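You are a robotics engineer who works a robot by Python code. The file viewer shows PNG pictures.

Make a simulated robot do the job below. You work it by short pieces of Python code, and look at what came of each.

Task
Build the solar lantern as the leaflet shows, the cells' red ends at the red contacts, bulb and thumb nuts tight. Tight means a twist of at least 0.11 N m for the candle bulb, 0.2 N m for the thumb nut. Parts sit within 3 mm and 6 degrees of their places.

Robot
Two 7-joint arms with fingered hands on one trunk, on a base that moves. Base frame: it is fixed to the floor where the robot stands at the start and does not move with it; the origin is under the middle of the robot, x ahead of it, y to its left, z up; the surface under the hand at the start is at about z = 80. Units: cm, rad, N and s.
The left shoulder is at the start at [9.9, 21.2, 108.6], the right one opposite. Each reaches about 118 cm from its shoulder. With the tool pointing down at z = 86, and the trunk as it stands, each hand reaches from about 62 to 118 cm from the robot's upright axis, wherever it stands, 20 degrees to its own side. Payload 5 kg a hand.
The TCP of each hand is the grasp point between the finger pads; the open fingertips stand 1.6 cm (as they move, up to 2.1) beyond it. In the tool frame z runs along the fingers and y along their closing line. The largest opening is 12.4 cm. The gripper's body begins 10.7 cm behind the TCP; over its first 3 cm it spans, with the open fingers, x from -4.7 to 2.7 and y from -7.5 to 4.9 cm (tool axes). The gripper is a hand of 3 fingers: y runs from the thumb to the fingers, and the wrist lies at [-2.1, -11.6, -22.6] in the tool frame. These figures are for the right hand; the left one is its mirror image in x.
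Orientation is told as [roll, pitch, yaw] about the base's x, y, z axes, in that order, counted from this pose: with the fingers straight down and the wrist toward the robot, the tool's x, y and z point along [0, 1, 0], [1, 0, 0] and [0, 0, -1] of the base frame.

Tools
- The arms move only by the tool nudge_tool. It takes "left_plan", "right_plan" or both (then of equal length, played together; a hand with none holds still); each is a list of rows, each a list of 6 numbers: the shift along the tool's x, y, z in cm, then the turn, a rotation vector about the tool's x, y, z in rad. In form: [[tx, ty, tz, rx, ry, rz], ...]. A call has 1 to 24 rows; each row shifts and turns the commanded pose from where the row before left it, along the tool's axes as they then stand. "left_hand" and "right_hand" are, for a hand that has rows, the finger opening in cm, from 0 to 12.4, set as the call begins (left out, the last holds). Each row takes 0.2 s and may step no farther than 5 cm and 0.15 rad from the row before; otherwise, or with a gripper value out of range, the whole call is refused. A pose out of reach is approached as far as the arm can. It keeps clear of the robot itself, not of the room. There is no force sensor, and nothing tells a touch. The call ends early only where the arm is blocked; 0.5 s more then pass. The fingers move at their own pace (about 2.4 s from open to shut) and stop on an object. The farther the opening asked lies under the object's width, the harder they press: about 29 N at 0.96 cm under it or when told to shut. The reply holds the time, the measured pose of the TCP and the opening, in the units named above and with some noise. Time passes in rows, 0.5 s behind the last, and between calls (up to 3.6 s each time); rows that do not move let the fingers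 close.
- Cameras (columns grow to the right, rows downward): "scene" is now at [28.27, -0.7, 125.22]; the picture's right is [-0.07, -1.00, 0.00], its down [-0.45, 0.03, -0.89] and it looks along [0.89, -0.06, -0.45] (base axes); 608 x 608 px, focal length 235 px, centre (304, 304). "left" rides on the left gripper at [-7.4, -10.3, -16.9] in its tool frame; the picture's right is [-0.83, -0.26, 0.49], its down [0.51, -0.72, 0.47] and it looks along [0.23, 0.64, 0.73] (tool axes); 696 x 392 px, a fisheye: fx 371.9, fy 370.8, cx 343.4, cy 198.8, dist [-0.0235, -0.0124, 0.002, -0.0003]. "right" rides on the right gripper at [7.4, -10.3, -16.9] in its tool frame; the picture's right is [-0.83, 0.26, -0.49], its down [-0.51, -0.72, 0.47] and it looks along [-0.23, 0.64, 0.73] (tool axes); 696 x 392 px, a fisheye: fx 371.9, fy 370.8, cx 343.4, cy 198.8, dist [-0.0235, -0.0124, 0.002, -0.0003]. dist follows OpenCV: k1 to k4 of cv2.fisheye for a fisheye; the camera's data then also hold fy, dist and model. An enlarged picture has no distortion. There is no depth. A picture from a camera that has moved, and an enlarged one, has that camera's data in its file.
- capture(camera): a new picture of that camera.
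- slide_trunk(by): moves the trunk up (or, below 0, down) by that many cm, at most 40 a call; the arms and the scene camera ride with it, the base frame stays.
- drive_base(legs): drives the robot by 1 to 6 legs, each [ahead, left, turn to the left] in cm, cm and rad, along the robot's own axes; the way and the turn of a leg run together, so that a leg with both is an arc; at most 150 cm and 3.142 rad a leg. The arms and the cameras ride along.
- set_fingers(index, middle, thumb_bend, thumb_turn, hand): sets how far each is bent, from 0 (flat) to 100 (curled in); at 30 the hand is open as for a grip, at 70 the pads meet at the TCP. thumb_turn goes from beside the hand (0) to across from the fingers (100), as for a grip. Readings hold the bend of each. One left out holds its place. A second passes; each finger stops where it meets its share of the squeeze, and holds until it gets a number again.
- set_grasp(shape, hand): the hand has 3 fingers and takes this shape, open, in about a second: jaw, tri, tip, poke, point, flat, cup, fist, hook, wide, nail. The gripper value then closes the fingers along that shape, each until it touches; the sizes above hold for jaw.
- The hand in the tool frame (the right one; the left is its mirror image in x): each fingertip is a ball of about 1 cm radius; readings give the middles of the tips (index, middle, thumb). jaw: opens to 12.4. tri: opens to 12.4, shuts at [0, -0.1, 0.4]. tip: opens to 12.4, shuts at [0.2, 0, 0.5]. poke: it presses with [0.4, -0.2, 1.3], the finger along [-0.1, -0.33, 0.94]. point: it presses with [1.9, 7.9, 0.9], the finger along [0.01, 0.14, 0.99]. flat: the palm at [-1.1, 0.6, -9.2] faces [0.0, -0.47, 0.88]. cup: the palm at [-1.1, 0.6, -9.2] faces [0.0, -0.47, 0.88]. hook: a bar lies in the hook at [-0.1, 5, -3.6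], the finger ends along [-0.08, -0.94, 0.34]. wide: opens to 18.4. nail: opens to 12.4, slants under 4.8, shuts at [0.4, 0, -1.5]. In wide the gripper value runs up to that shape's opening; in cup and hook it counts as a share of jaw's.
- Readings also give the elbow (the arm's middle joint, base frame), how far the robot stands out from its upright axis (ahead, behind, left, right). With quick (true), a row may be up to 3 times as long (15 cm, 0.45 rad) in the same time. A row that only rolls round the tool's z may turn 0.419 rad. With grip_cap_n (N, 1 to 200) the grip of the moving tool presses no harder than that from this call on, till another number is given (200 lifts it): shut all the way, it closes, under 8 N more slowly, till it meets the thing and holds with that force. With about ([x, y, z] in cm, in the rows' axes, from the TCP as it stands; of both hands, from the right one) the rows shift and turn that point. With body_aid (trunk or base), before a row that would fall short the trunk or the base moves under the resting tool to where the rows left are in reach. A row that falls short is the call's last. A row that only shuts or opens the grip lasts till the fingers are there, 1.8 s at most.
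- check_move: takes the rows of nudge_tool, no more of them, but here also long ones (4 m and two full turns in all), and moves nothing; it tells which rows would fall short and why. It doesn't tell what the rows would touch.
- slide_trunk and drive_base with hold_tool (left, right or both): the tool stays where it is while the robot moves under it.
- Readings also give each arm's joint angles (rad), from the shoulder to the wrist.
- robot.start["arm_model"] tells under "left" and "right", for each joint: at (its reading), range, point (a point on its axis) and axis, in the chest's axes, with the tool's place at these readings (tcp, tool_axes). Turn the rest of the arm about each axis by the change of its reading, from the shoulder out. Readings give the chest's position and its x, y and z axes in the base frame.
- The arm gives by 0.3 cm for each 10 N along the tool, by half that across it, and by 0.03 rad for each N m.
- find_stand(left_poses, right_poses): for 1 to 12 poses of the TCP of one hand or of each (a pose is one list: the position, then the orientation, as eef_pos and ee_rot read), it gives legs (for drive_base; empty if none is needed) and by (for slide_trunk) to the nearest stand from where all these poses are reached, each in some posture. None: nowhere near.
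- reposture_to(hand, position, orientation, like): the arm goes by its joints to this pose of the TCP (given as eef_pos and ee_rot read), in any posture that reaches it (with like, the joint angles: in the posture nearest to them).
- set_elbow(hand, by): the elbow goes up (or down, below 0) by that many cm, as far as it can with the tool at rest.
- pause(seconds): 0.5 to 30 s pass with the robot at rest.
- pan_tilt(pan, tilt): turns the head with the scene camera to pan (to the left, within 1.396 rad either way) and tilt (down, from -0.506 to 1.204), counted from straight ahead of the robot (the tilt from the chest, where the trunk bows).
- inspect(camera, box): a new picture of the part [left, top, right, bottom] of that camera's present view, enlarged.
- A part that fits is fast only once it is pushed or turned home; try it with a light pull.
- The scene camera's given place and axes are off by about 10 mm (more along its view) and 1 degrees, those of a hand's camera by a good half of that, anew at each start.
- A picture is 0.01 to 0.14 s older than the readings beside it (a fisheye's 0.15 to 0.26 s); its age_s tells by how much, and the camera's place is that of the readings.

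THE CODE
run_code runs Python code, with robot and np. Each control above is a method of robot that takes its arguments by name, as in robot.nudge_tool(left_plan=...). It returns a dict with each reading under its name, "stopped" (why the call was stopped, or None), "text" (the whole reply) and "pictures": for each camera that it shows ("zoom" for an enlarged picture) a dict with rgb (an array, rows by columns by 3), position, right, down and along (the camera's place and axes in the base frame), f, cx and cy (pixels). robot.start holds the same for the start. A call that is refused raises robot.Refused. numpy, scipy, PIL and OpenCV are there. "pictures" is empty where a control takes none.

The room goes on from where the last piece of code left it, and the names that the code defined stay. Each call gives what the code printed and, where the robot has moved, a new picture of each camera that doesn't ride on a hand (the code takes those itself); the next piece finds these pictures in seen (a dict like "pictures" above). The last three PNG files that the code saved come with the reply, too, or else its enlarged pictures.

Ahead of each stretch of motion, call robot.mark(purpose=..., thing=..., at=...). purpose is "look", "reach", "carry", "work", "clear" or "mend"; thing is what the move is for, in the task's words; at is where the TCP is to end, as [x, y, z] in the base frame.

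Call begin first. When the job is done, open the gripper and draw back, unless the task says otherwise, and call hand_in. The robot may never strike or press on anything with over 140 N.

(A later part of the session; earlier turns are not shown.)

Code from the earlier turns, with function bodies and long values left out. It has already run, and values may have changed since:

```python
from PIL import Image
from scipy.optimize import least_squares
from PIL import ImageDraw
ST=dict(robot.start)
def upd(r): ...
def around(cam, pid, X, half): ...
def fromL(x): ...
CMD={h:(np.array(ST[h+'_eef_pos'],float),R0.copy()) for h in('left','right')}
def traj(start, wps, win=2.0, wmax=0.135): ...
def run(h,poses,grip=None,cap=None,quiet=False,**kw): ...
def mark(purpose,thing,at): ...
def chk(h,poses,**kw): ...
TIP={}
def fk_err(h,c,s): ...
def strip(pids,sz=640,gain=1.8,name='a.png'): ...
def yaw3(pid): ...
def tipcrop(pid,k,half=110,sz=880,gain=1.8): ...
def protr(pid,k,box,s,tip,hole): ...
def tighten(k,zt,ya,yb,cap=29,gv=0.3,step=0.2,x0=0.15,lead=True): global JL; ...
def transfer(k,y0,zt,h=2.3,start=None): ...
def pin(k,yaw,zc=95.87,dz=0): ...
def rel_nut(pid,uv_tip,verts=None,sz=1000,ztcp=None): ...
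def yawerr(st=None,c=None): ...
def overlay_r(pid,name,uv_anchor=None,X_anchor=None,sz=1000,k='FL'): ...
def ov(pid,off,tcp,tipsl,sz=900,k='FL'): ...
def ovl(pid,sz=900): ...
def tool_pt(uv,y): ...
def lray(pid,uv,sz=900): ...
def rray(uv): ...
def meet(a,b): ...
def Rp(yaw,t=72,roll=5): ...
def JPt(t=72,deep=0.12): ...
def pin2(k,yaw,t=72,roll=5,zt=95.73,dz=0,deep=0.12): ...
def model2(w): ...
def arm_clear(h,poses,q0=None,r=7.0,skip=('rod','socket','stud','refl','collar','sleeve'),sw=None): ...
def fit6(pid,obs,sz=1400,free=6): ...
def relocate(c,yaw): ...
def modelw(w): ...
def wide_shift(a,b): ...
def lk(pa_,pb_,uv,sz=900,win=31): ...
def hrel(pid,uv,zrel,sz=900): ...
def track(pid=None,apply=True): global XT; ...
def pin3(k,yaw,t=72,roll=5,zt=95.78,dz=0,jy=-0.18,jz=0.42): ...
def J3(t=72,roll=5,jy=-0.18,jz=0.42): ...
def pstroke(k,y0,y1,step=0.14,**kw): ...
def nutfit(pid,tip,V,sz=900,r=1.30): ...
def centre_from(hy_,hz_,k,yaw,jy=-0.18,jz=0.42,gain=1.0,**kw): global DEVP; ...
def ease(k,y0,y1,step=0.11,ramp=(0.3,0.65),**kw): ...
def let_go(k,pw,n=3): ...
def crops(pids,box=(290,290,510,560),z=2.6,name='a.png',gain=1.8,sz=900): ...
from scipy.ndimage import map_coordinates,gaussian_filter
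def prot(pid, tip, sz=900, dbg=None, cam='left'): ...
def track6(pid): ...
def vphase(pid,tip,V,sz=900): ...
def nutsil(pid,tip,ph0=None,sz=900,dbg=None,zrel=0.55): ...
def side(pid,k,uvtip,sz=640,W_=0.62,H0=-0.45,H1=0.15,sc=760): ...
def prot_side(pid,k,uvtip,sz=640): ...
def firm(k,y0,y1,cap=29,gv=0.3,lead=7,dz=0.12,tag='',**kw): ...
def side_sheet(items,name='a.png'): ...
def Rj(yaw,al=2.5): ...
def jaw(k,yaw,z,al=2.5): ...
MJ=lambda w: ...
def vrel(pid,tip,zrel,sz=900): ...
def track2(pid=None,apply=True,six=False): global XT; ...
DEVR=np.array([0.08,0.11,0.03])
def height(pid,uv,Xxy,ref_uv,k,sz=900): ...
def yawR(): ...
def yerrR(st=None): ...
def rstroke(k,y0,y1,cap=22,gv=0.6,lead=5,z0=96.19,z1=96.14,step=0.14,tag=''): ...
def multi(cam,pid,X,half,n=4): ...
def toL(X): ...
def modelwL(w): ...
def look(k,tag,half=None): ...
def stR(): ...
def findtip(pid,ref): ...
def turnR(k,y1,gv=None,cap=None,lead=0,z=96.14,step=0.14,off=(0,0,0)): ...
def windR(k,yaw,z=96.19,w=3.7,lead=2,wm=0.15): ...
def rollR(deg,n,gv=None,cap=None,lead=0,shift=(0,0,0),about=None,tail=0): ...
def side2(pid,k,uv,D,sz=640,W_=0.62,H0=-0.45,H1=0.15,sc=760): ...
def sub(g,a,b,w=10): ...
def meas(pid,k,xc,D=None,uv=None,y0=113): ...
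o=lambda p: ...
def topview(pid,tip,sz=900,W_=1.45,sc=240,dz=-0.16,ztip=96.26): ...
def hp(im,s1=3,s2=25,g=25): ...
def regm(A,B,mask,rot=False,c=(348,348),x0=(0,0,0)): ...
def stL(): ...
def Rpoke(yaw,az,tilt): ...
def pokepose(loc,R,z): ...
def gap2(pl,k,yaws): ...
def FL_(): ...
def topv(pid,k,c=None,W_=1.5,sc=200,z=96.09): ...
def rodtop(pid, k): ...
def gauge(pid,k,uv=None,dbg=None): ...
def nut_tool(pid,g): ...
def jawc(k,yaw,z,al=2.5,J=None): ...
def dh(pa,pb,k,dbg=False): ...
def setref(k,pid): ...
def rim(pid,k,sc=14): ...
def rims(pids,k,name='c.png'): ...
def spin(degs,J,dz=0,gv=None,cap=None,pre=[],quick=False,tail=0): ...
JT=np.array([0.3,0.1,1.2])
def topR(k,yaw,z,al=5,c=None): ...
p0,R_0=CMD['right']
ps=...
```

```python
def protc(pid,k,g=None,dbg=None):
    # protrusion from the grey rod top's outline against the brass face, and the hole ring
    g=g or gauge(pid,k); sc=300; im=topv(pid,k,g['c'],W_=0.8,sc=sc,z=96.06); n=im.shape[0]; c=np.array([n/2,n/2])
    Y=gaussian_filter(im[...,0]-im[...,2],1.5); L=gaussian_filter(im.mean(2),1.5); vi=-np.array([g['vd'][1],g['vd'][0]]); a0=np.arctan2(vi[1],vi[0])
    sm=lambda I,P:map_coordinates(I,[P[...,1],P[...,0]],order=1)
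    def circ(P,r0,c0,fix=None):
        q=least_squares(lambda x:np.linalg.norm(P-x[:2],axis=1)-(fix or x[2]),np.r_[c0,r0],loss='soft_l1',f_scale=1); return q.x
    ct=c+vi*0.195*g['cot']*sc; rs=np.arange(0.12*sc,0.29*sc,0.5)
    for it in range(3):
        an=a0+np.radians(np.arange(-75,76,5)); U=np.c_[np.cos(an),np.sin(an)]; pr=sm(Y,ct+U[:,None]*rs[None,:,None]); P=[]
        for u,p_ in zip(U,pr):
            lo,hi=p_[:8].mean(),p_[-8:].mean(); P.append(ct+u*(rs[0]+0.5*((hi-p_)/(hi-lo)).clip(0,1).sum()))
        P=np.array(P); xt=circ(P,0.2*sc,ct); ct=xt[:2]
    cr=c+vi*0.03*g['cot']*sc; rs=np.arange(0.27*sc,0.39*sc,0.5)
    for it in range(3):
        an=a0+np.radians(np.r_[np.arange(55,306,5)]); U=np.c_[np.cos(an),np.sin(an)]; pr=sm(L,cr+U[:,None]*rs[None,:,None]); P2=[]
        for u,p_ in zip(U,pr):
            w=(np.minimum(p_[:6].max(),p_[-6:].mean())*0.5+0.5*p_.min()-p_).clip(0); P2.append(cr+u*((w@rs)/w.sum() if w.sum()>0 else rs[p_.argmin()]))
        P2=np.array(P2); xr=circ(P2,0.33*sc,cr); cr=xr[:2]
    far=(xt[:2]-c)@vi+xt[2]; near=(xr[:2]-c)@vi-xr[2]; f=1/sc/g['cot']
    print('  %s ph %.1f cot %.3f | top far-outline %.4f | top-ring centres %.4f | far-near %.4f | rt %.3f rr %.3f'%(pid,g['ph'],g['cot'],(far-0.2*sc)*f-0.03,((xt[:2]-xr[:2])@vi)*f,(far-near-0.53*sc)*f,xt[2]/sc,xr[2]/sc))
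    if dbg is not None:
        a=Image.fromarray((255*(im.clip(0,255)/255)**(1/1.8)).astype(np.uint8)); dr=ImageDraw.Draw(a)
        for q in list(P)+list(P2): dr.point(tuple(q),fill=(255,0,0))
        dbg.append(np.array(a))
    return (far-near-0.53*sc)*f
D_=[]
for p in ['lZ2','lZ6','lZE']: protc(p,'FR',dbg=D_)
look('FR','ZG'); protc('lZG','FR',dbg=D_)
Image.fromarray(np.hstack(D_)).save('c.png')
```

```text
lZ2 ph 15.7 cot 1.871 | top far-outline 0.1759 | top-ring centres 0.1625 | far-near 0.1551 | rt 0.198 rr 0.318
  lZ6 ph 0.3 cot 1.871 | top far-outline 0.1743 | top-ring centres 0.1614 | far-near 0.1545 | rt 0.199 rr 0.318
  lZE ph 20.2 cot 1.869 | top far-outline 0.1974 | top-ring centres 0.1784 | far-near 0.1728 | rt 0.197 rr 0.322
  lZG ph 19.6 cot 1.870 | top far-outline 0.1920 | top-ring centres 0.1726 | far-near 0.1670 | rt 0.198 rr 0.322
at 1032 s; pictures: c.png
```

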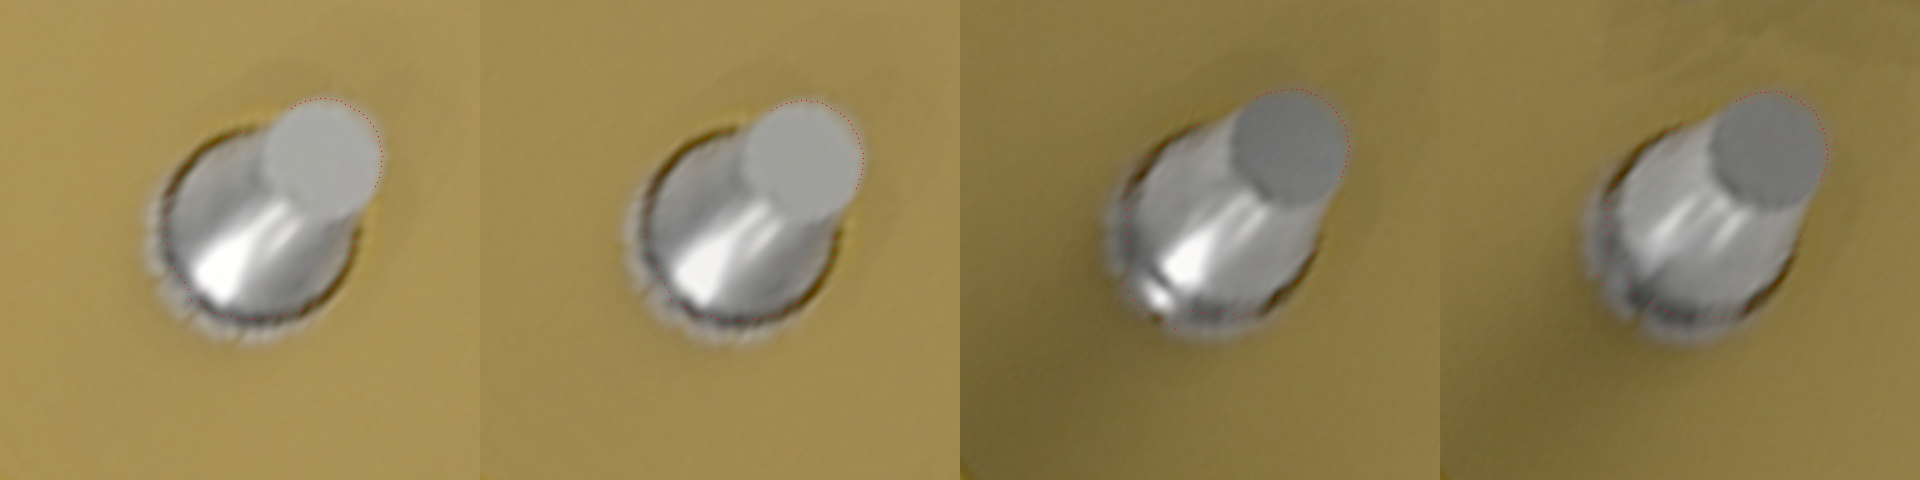

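```python
look('NR','N0'); gN=gauge('lN0','NR'); gNr=gauge('rN0','NR'); print(gN['c'],gNr['c'],TIP['NR'],gN['ph'],gNr['ph']); 
gF=gauge('lZG','FR'); print(gF['c'],TIP['FR'])
protc('lN0','NR')
g=topR('NR',52,99.0,c=(gN['c']+gNr['c'])/2)
ps=traj(CMD['right'],[((CMD['right'][0]+g[0])/2+[0,0,0.5],None,2.5),(g[0],g[1],2.5)],win=2.0); chk('right',ps)
mark('reach','thumb nut',g[0]); run('right',ps,1.2,quiet=True); stR(); FL_()
D_=[]
for i in range(3):
    around('left','lZH%d'%i,np.array([*TIP['FR'][:2],95.9]),33+i); protc('lZH%d'%i,'FR',dbg=D_)
around('right','rZH',np.array([*TIP['FR'][:2],96.0]),50)
look('NR','N1'); strip(['lN1','rN1','rZH'],sz=700,name='b.png'); Image.fromarray(np.hstack(D_)).save('c.png')
```

```text
[ 75.756 -12.757] [ 75.721 -12.765] [ 75.775 -12.709  96.26 ] 7.553036832578396 6.590787503514848
[ 85.718 -13.308] [ 85.767 -13.099  96.26 ]
  lN0 ph 7.6 cot 1.384 | top far-outline 0.1764 | top-ring centres 0.1737 | far-near 0.1598 | rt 0.193 rr 0.318
every row is in reach
right fingertips at the last pose, as now bent (base frame): [[75.7, -11.8, 98.4], [77.3, -14.0, 98.7], [75.7, -13.3, 98.8]]
  t 1037.9 yaw 52.0 w 1.16 tips [[0.81, 1.5, 0.5], [-1.5, 1.57, 0.49], [0.03, -1.65, 0.27]] err tool [-0.19 -0.06 -0.03] rot [-0.01 -0.16 -0.09] yerr [-0.09 -0.05]
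  left press [  6.  -2. -33.] tip [-0.14  4.8  95.63] [-0.43, 0.1, 0.37]
  lZH0 ph 17.2 cot 1.871 | top far-outline 0.1942 | top-ring centres 0.1721 | far-near 0.1658 | rt 0.199 rr 0.319
  lZH1 ph 17.3 cot 1.871 | top far-outline 0.1937 | top-ring centres 0.1735 | far-near 0.1669 | rt 0.198 rr 0.320
  lZH2 ph 19.8 cot 1.870 | top far-outline 0.1979 | top-ring centres 0.1716 | far-near 0.1659 | rt 0.200 rr 0.319
at 1038 s; pictures: scene, c.png
```

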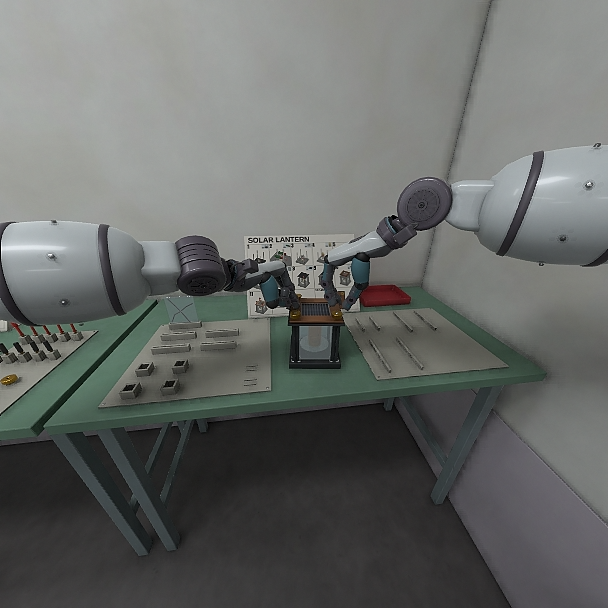

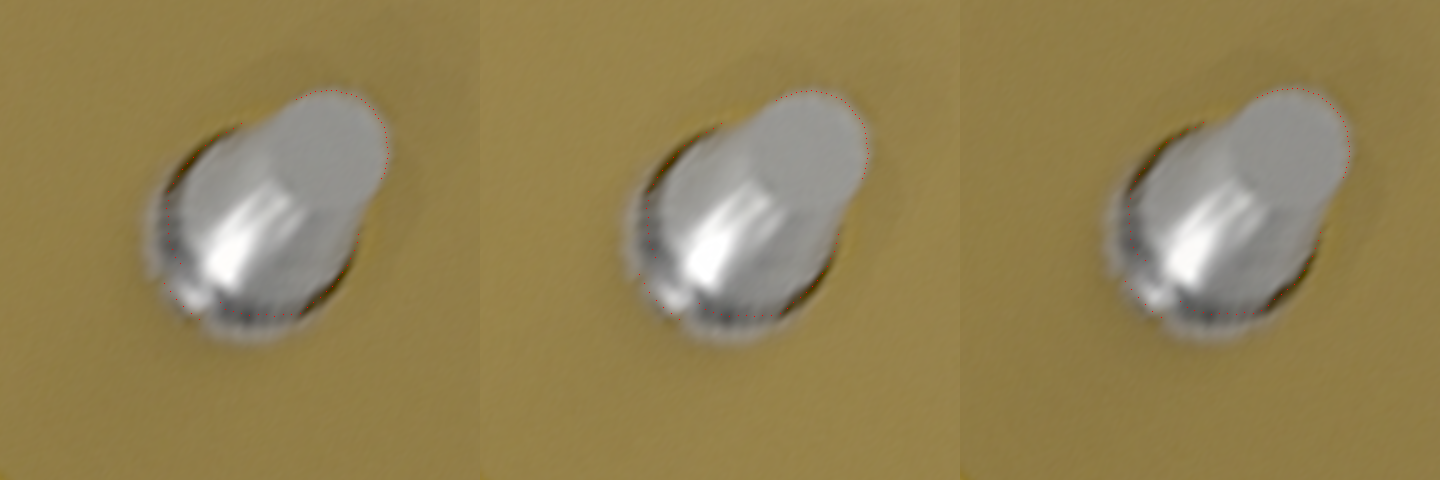

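```python
def blob(pid,k,g=None):
    g=g or gauge(pid,k); sc=300; im=topv(pid,k,g['c'],W_=0.9,sc=sc,z=96.06); n=im.shape[0]; c=np.array([n/2,n/2]); vi=-np.array([g['vd'][1],g['vd'][0]]); a0=np.arctan2(vi[1],vi[0])
    Y=gaussian_filter(im[...,0]-im[...,2],1.0); sm=lambda P:map_coordinates(Y,[P[...,1],P[...,0]],order=1)
    def edge(c0,ang,r0,r1):
        rs=np.arange(r0*sc,r1*sc,0.5); an=a0+np.radians(ang); U=np.c_[np.cos(an),np.sin(an)]; pr=sm(c0+U[:,None]*rs[None,:,None]); lo=pr[:,:6].mean(); hi=pr[:,-6:].mean(1,keepdims=True)
        return rs[0]+0.5*((hi-pr)/(hi-lo)).sum(1),U
    ct=c+vi*0.2*g['cot']*sc; r,U=edge(ct,np.arange(-40,41,4),0.1,0.31); t=((r-0.198*sc)/(U@vi)).mean()+0.2*g['cot']*sc
    cr=c+vi*0.03*g['cot']*sc; r,U=edge(cr,180+np.arange(-40,41,4),0.25,0.48); nr=(r/sc).mean()
    print('  %s ph %.1f cot %.3f outline %.4f  near r %.3f  blob %.4f'%(pid,g['ph'],g['cot'],t/sc/g['cot']-0.03,nr,(t/sc+nr-0.375)/g['cot']-0.03))
for p in ['lZ2','lZ6','lZE','lZG','lZH0','lZH1','lZH2']: blob(p,'FR')
for p in ['lN0','lN1']: blob(p,'NR')
```

```text
lZ2 ph 15.7 cot 1.871 outline 0.1767  near r 0.366  blob 0.1717
  lZ6 ph 0.3 cot 1.871 outline 0.1750  near r 0.365  blob 0.1698
  lZE ph 20.2 cot 1.869 outline 0.1970  near r 0.361  blob 0.1895
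  lZG ph 19.6 cot 1.870 outline 0.1929  near r 0.374  blob 0.1926
  lZH0 ph 17.2 cot 1.871 outline 0.1953  near r 0.364  blob 0.1895
  lZH1 ph 17.3 cot 1.871 outline 0.1946  near r 0.366  blob 0.1897
  lZH2 ph 19.8 cot 1.870 outline 0.1981  near r 0.360  blob 0.1898
  lN0 ph 7.6 cot 1.384 outline 0.1779  near r 0.372  blob 0.1755
  lN1 ph 7.8 cot 1.384 outline 0.1791  near r 0.369  blob 0.1748
at 1038 s; pictures: none, as the robot has not moved
```

View /workdir/runs/start0/b.png

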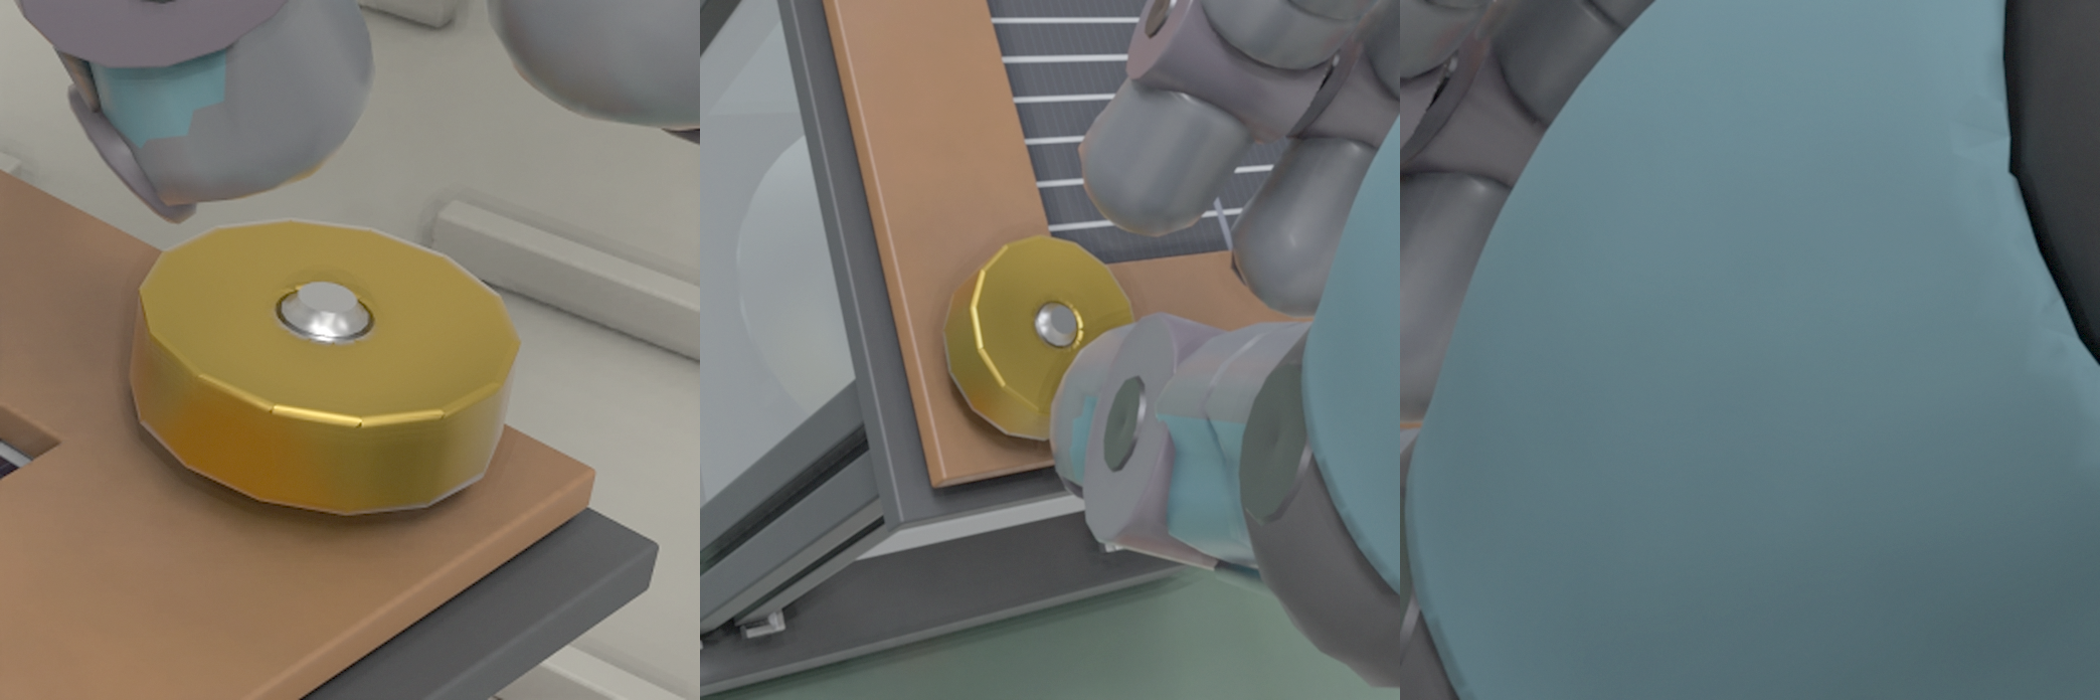

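```python
setref('NR','lN1')
X,R=vrel('rN1',(362,323),96.26-ST['right_eef_pos'][2],sz=700); print('nut-TCP',X.round(2))
tgtJ=R@np.array([0.3,0.12,1.0]); e=fk_err('right',CMD['right'],ST)[0]; sh=np.r_[(X-tgtJ)[:2],0]; print('shift',sh.round(2),e.round(2))
p0,R_0=CMD['right']
ps=[(np.r_[(p0+sh*f)[:2],z_],R_0) for f,z_ in [(0.6,98.4),(1,97.7),(1,97.1),(1,96.5),(1,96.05)]]
mark('work','thumb nut',[*ps[-1][0][:2],97.1]); run('right',ps,0.0,cap=13,quiet=True); stR(); FL_(); print(ST['right_eef_pos'],CMD['right'][0])
look('NR','N2'); rims(['lN1','lN2'],'NR'); strip(['lN2','rN2'],sz=900,name='b.png')
```

```text
nut-TCP [-0.03  0.55 -2.88]
shift [0.08 0.2  0.  ] [ 0.16 -0.1   0.05]
  t 1039.3 yaw 52.0 w 0.0 tips [[0.91, 0.36, 0.3], [-1.49, 0.58, 0.45], [-0.35, -1.09, 0.31]] err tool [-0.31 -0.23 -1.57] rot [ 0.53 -0.62 -0.12] yerr [-0.12 -0.16]
  left press [ 22.  15. -41.] tip [-0.23  4.47 95.7 ] [-0.41, 0.24, 0.45]
[75.98, -13.32, 97.5] [ 75.886 -12.962  96.05 ]
   lN1 shift [0. 0.] 1.0 notches [(-27.9, np.float64(1.8)), (-10.9, np.float64(38.7)), (6.3, np.float64(1.3)), (15.9, np.float64(19.3))]
   lN2 shift [1.3 6.2] 0.99 notches [(-21.6, np.float64(2.8)), (-9.5, np.float64(42.2)), (1.8, np.float64(2.1)), (17.0, np.float64(31.3))]
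at 1039 s; pictures: scene, c.png, b.png
```

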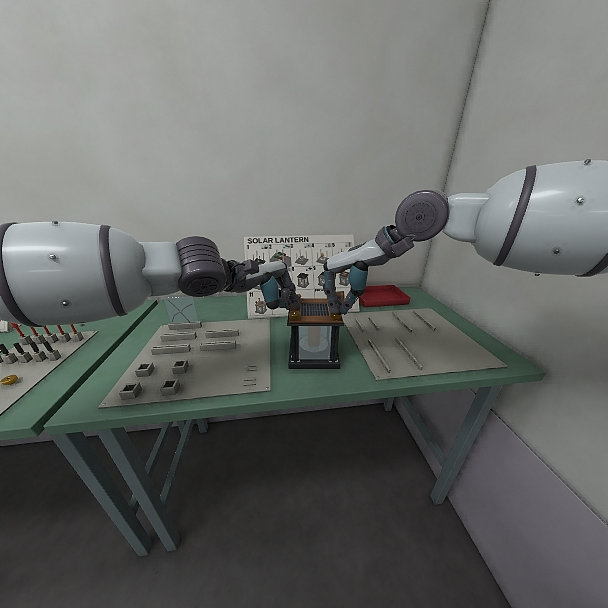

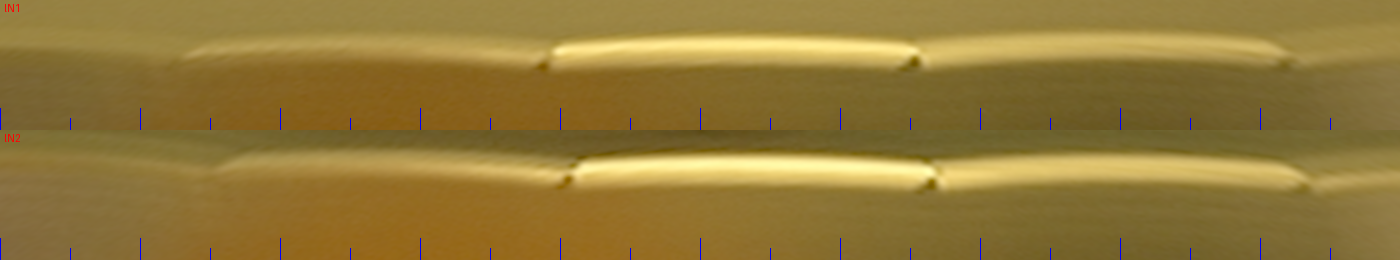

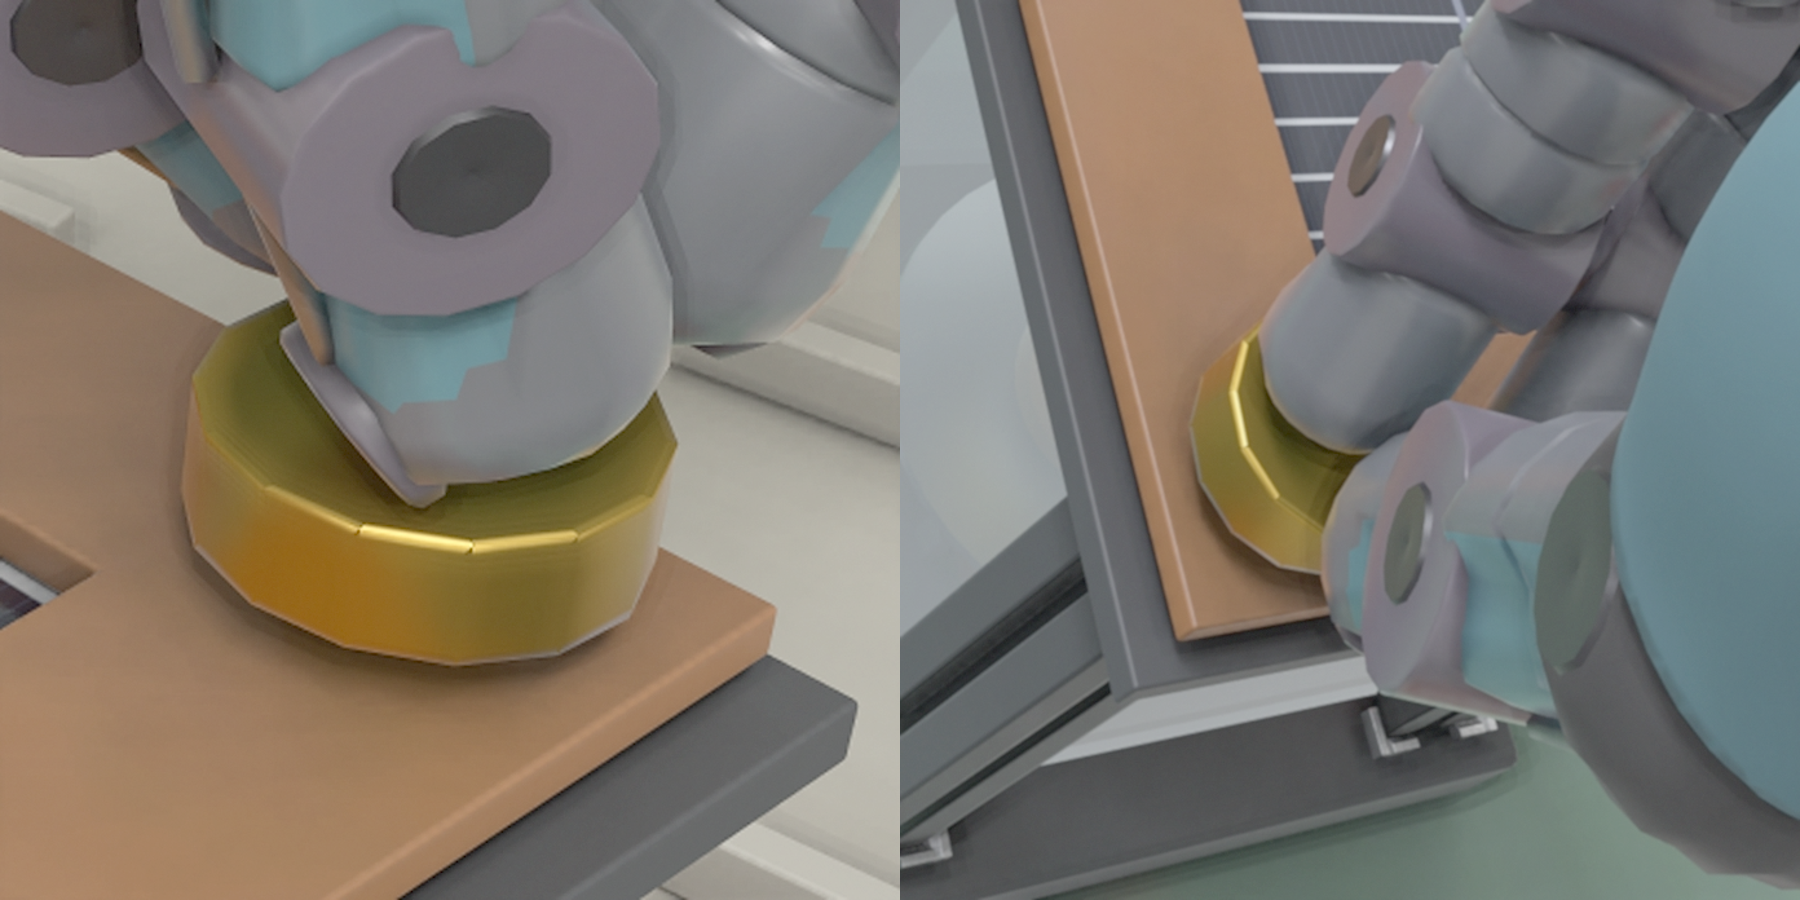

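```python
p0,R_0=CMD['right']
ps=[(np.r_[p0[:2],97.2],R_0),(np.r_[p0[:2],98.0],R_0)]
mark('mend','thumb nut',ps[-1][0]); run('right',ps,quiet=True)
r=upd(robot.set_fingers(index=70,middle=66,thumb_bend=68,thumb_turn=100,hand='right')); stR(); FL_(); print(ST['right_bend'],ST['right_eef_pos'])
look('NR','N3'); strip(['lN3','rN3'],sz=900,name='b.png')
```

```text
t 1041.4 yaw 52.0 w 1.03 tips [[1.04, 0.92, 0.44], [-1.43, 1.49, 0.41], [0.02, -1.38, 0.34]] err tool [-0.13 -0.19 -0.04] rot [-0.13 -0.15 -0.03] yerr [-0.03 -0.04]
  left press [  8.  -5. -32.] tip [-0.14  4.88 95.58] [-0.37, 0.12, 0.4]
[70.0, 67.0, 68.0, 100.0] [75.97, -13.05, 98.02]
at 1041 s; pictures: scene, b.png
```

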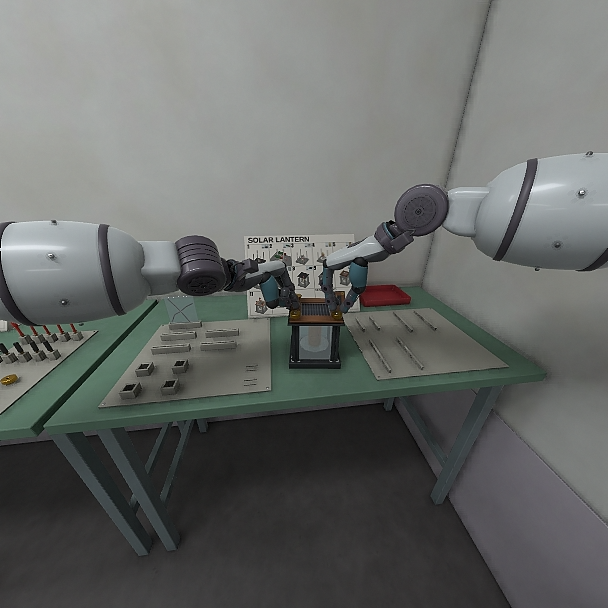

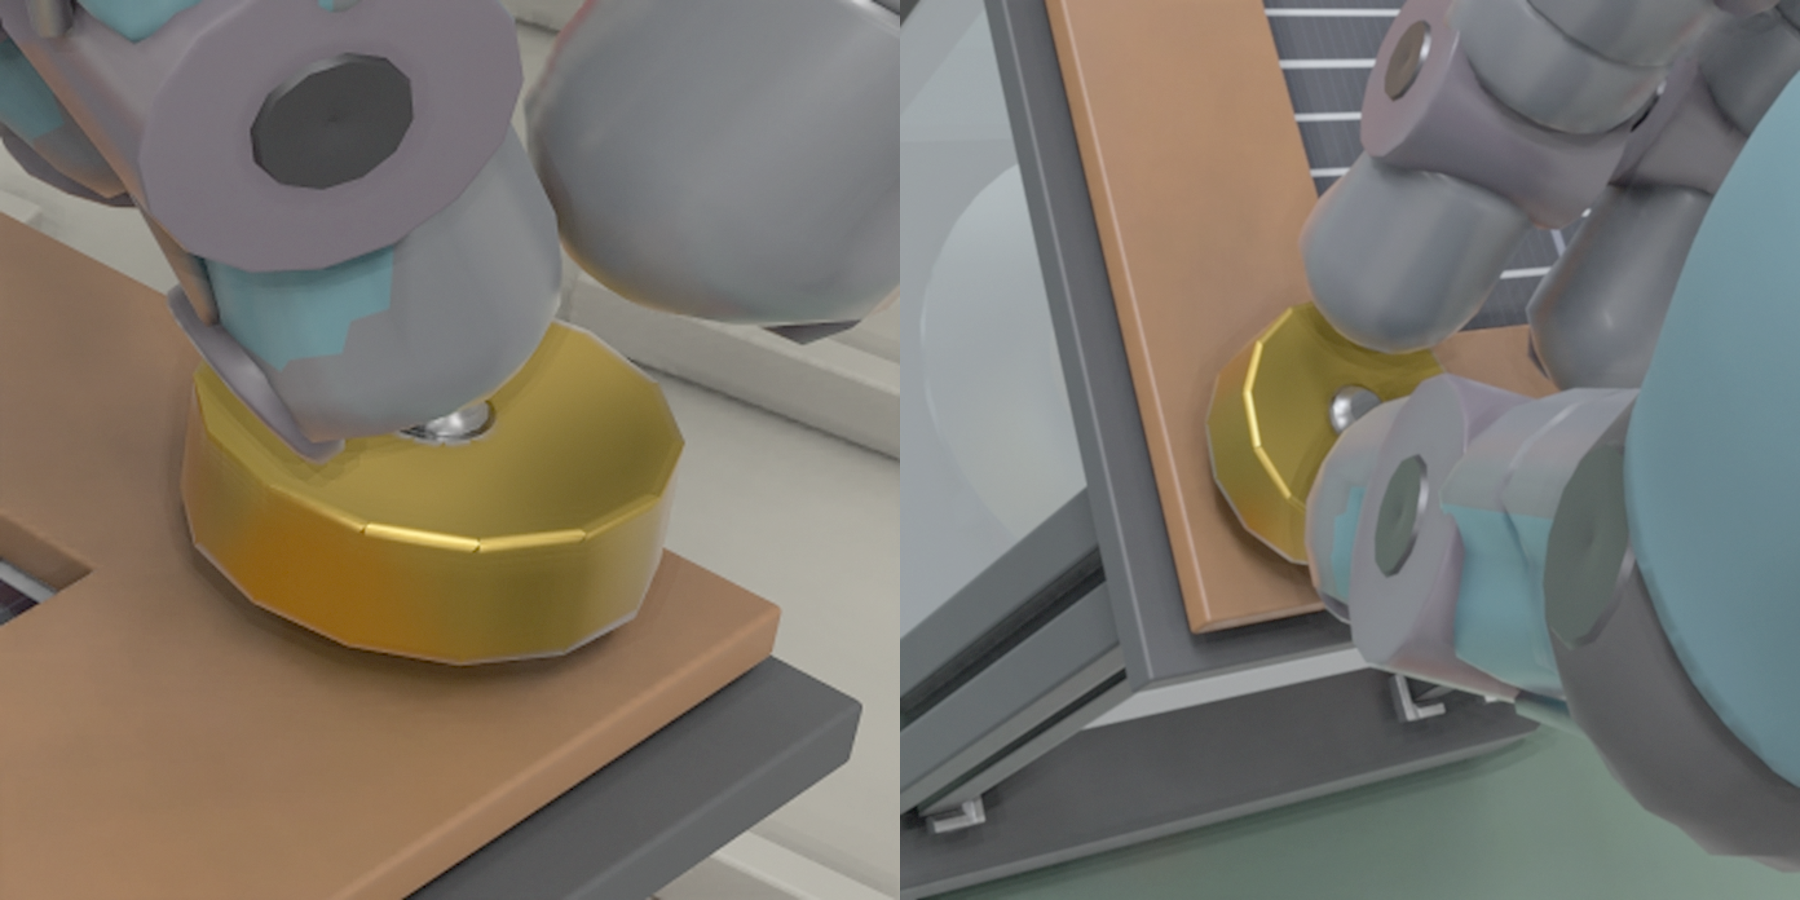

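```python
X,R=vrel('rN3',(466,405),96.26-ST['right_eef_pos'][2]); print('nut-TCP',X.round(2),(R.T@X).round(2), 'pose-based',(np.array([75.74,-12.76])-ST['right_eef_pos'][:2]).round(2))
r=upd(robot.set_fingers(index=70.5,thumb_bend=72,hand='right')); stR(); print(ST['right_bend'])
ft=np.array(ST['right_fingertips']); mid=(ft[0]+ft[2])/2; print(mid)
sh=np.r_[(X-R@mid)[:2],0]; print('shift',sh.round(2))
```

```text
nut-TCP [-0.12  0.35 -1.76] [0.31 0.05 1.77] pose-based [-0.23  0.29]
  t 1042.4 yaw 52.0 w 0.43 tips [[0.91, 0.96, 0.46], [-1.43, 1.49, 0.41], [0.09, -0.73, 0.33]] err tool [-0.13 -0.19 -0.04] rot [-0.13 -0.15 -0.03] yerr [-0.03 -0.04]
[69.0, 67.0, 71.0, 100.0]
[0.5   0.115 0.395]
shift [ 0.19 -0.08  0.  ]
at 1042 s; pictures: scene
```

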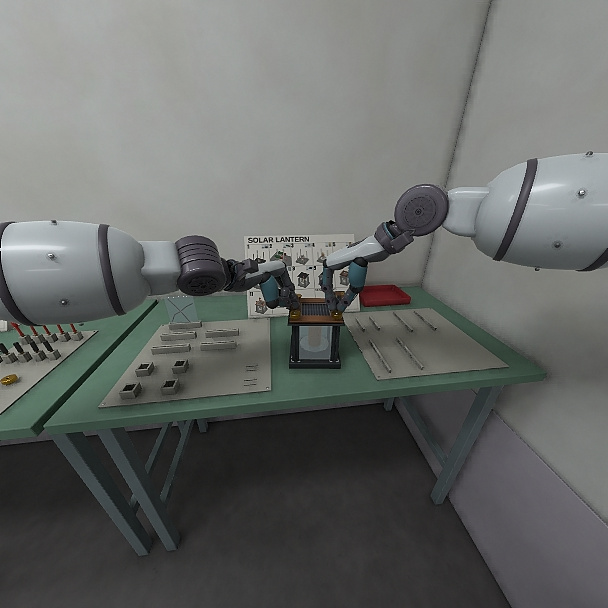

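```python
p0,R_0=CMD['right']; sh=np.array([0.12,0.03,0])
ps=[(np.r_[(p0+sh)[:2],z_],R_0) for z_ in (97.5,96.9,96.2,95.5)]
mark('work','thumb nut',[*ps[-1][0][:2],97.1]); run('right',ps,quiet=True); stR(); FL_(); print(ST['right_eef_pos'],CMD['right'][0],ST['right_bend'])
look('NR','N4'); rims(['lN1','lN4'],'NR'); strip(['lN4','rN4'],sz=900,name='b.png')
```

```text
t 1043.7 yaw 52.0 w 0.45 tips [[0.87, 1.13, 0.49], [-1.46, 1.58, 0.45], [0.09, -0.73, 0.33]] err tool [-0.   -0.14 -1.69] rot [ 0.2  -0.47 -0.11] yerr [-0.11 -0.11]
  left press [ 13.  11. -33.] tip [-0.18  4.57 95.5 ] [-0.37, 0.12, 0.4]
[75.78, -12.99, 97.07] [ 76.006 -12.932  95.5  ] [69.0, 67.0, 71.0, 100.0]
   lN1 shift [0. 0.] 1.0 notches [(-27.9, np.float64(1.8)), (-10.9, np.float64(38.7)), (6.3, np.float64(1.3)), (15.9, np.float64(19.3))]
   lN4 shift [-29.2   9.9] 0.98 notches [(-8.9, np.float64(1.4)), (1.7, np.float64(14.2)), (19.1, np.float64(22.8))]
at 1044 s; pictures: scene, c.png, b.png
```

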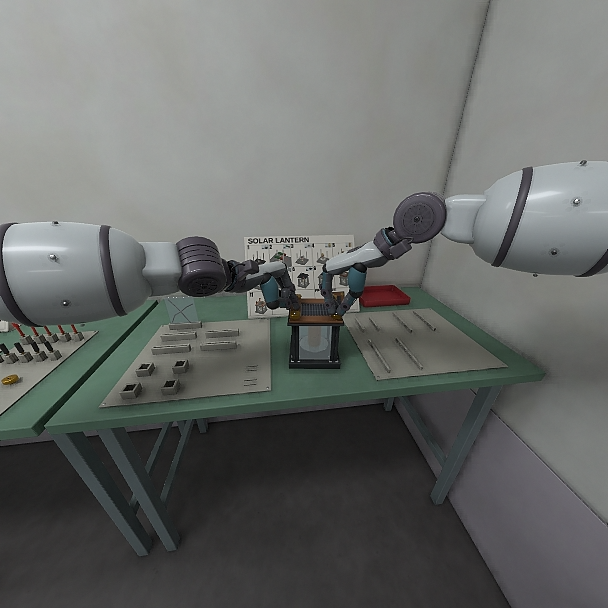

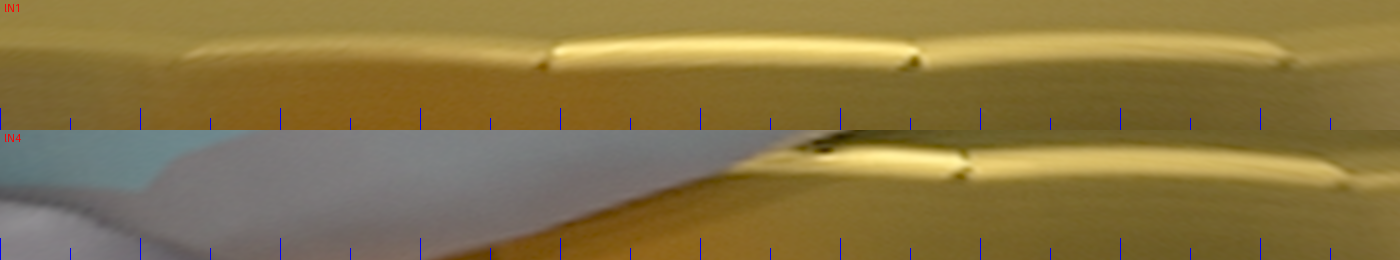

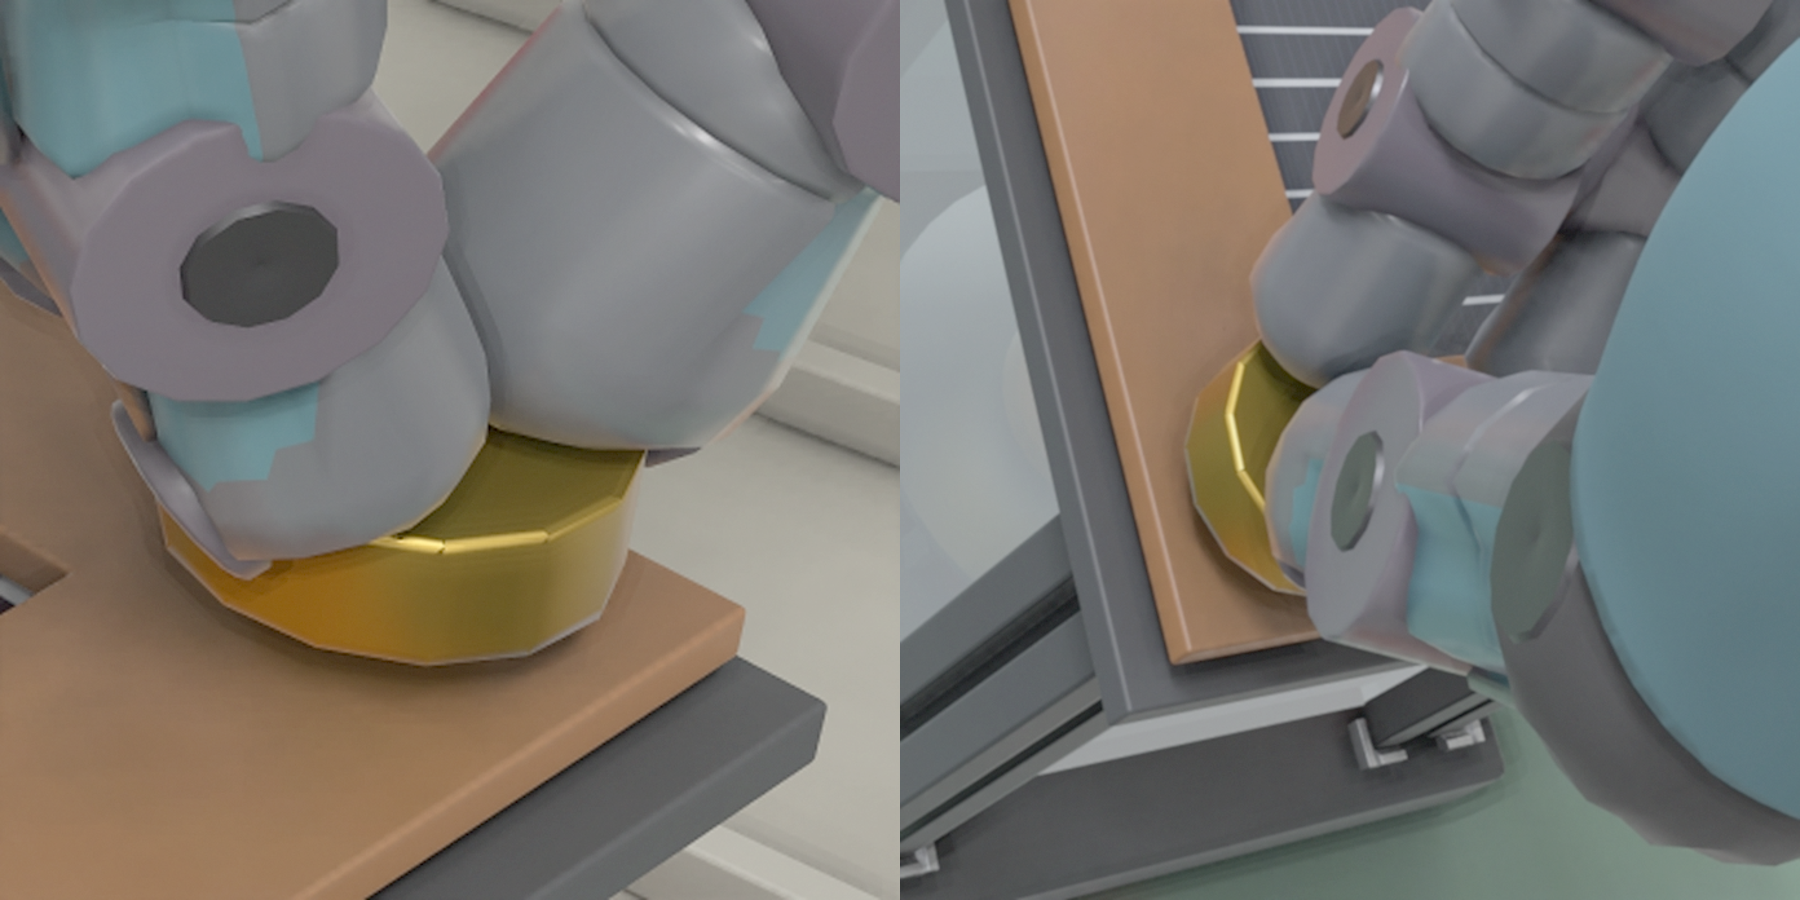

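```python
JN=(0.45,0.15,1.2)
r=spin([7,7],JN,pre=[(0,0,-0.6)]); FL_()
look('NR','N5'); rims(['lN1','lN4','lN5'],'NR'); strip(['lN5','rN5'],sz=900,name='b.png')
```

```text
took 1.0 rows 3 stopped None z 97.09 cmd 94.9
  t 1044.7 yaw 38.0 w 0.39 tips [[0.78, 0.98, 0.47], [-1.46, 1.58, 0.45], [0.15, -0.74, 0.19]] err tool [-0.19 -0.11 -2.18] rot [ 0.89 -0.65 -0.13] yerr [-0.13 -0.15]
  left press [ 30.   5. -33.] tip [-0.46  4.68 95.55] [-0.37, 0.12, 0.4]
   lN1 shift [0. 0.] 1.0 notches [(-27.9, np.float64(1.8)), (-10.9, np.float64(38.7)), (6.3, np.float64(1.3)), (15.9, np.float64(19.3))]
   lN4 shift [-29.2   9.9] 0.98 notches [(-8.9, np.float64(1.4)), (1.7, np.float64(14.2)), (19.1, np.float64(22.8))]
   lN5 shift [ 1. 11.] 0.99 notches [(-15.4, np.float64(14.7)), (-2.7, np.float64(8.2)), (12.5, np.float64(25.0)), (26.4, np.float64(2.0))]
at 1045 s; pictures: scene, c.png, b.png
```

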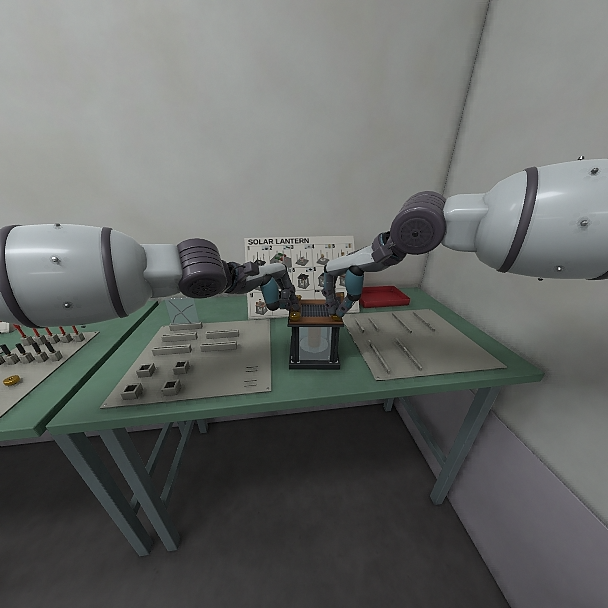

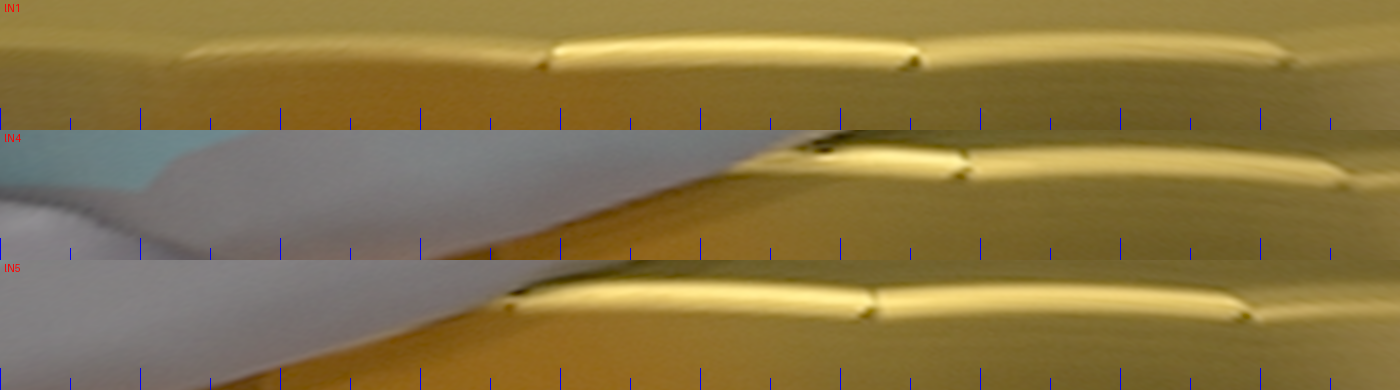

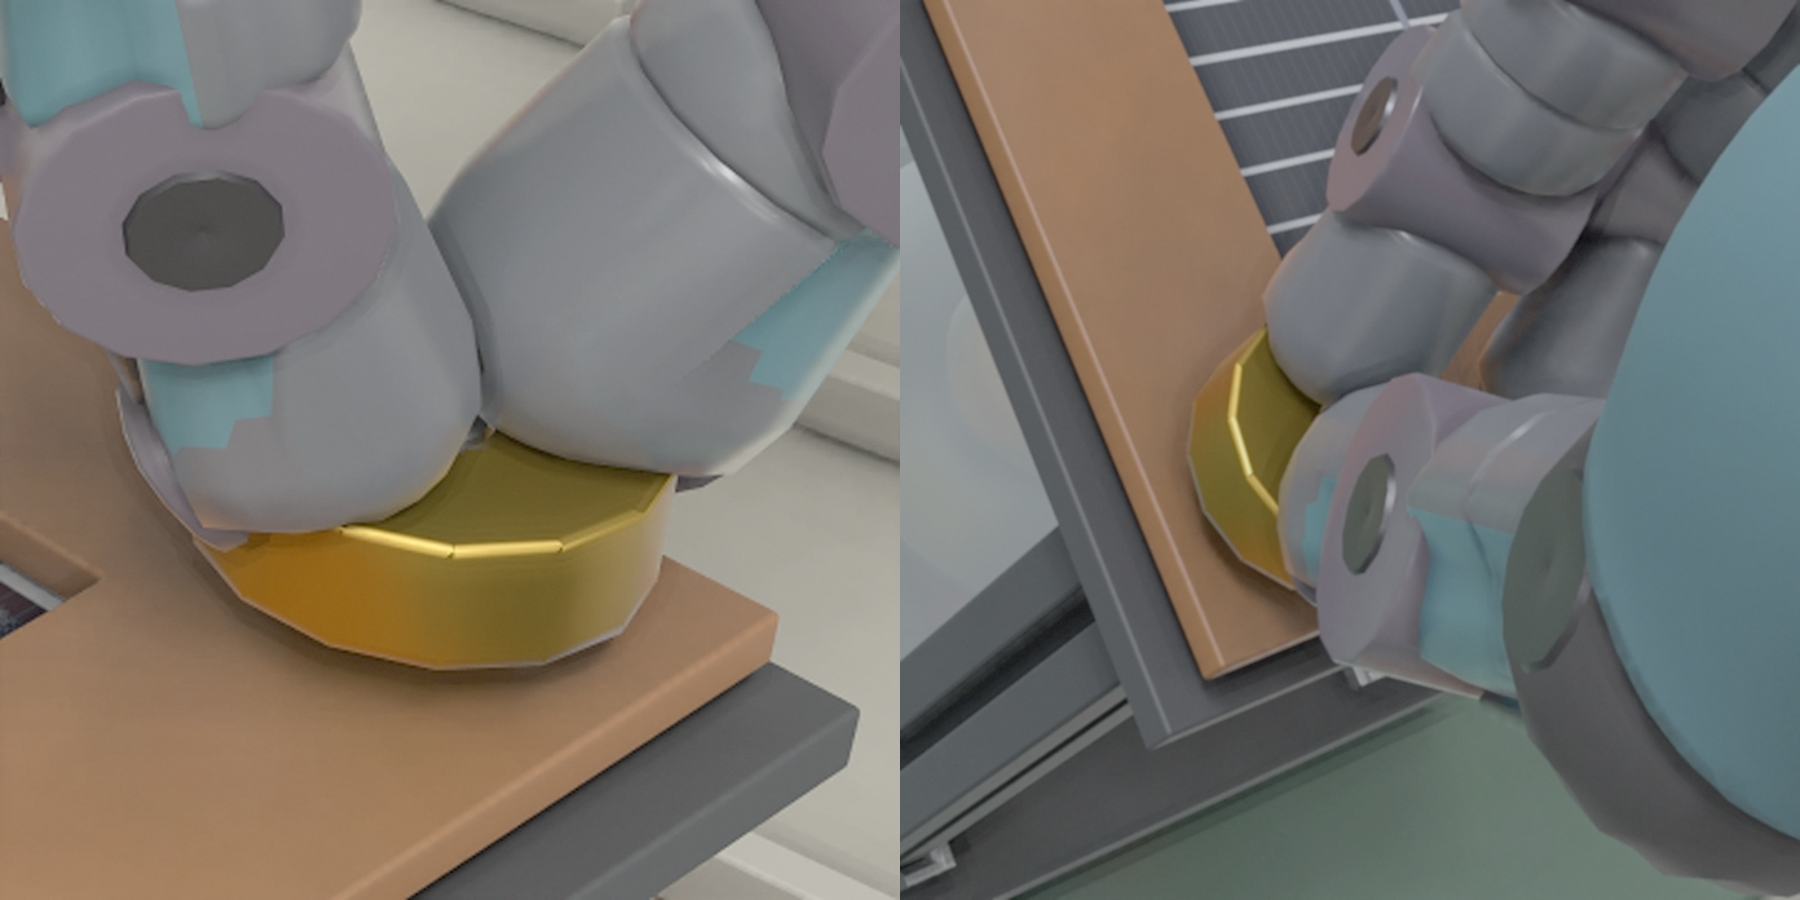

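```python
r=spin([7,7],JN); FL_()
look('NR','N6'); rims(['lN1','lN5','lN6'],'NR'); strip(['lN6','rN6'],sz=900,name='b.png')
```

```text
took 0.7 rows 2 stopped None z 97.1 cmd 94.9
  t 1045.4 yaw 24.0 w 0.41 tips [[0.78, 0.98, 0.47], [-1.46, 1.58, 0.45], [0.15, -0.74, 0.19]] err tool [-0.2  -0.04 -2.09] rot [ 0.82 -1.25  0.11] yerr [0.11 0.21]
  left press [ 32.   3. -32.] tip [-0.48  4.73 95.55] [-0.37, 0.12, 0.4]
   lN1 shift [0. 0.] 1.0 notches [(-27.9, np.float64(1.8)), (-10.9, np.float64(38.7)), (6.3, np.float64(1.3)), (15.9, np.float64(19.3))]
   lN5 shift [ 1. 11.] 0.99 notches [(-15.4, np.float64(14.7)), (-2.7, np.float64(8.2)), (12.5, np.float64(25.0)), (26.4, np.float64(2.0))]
   lN6 shift [13.9 11. ] 0.99 notches [(-25.3, np.float64(13.6)), (-2.4, np.float64(38.1)), (24.0, np.float64(34.0))]
at 1045 s; pictures: scene, c.png, b.png
```

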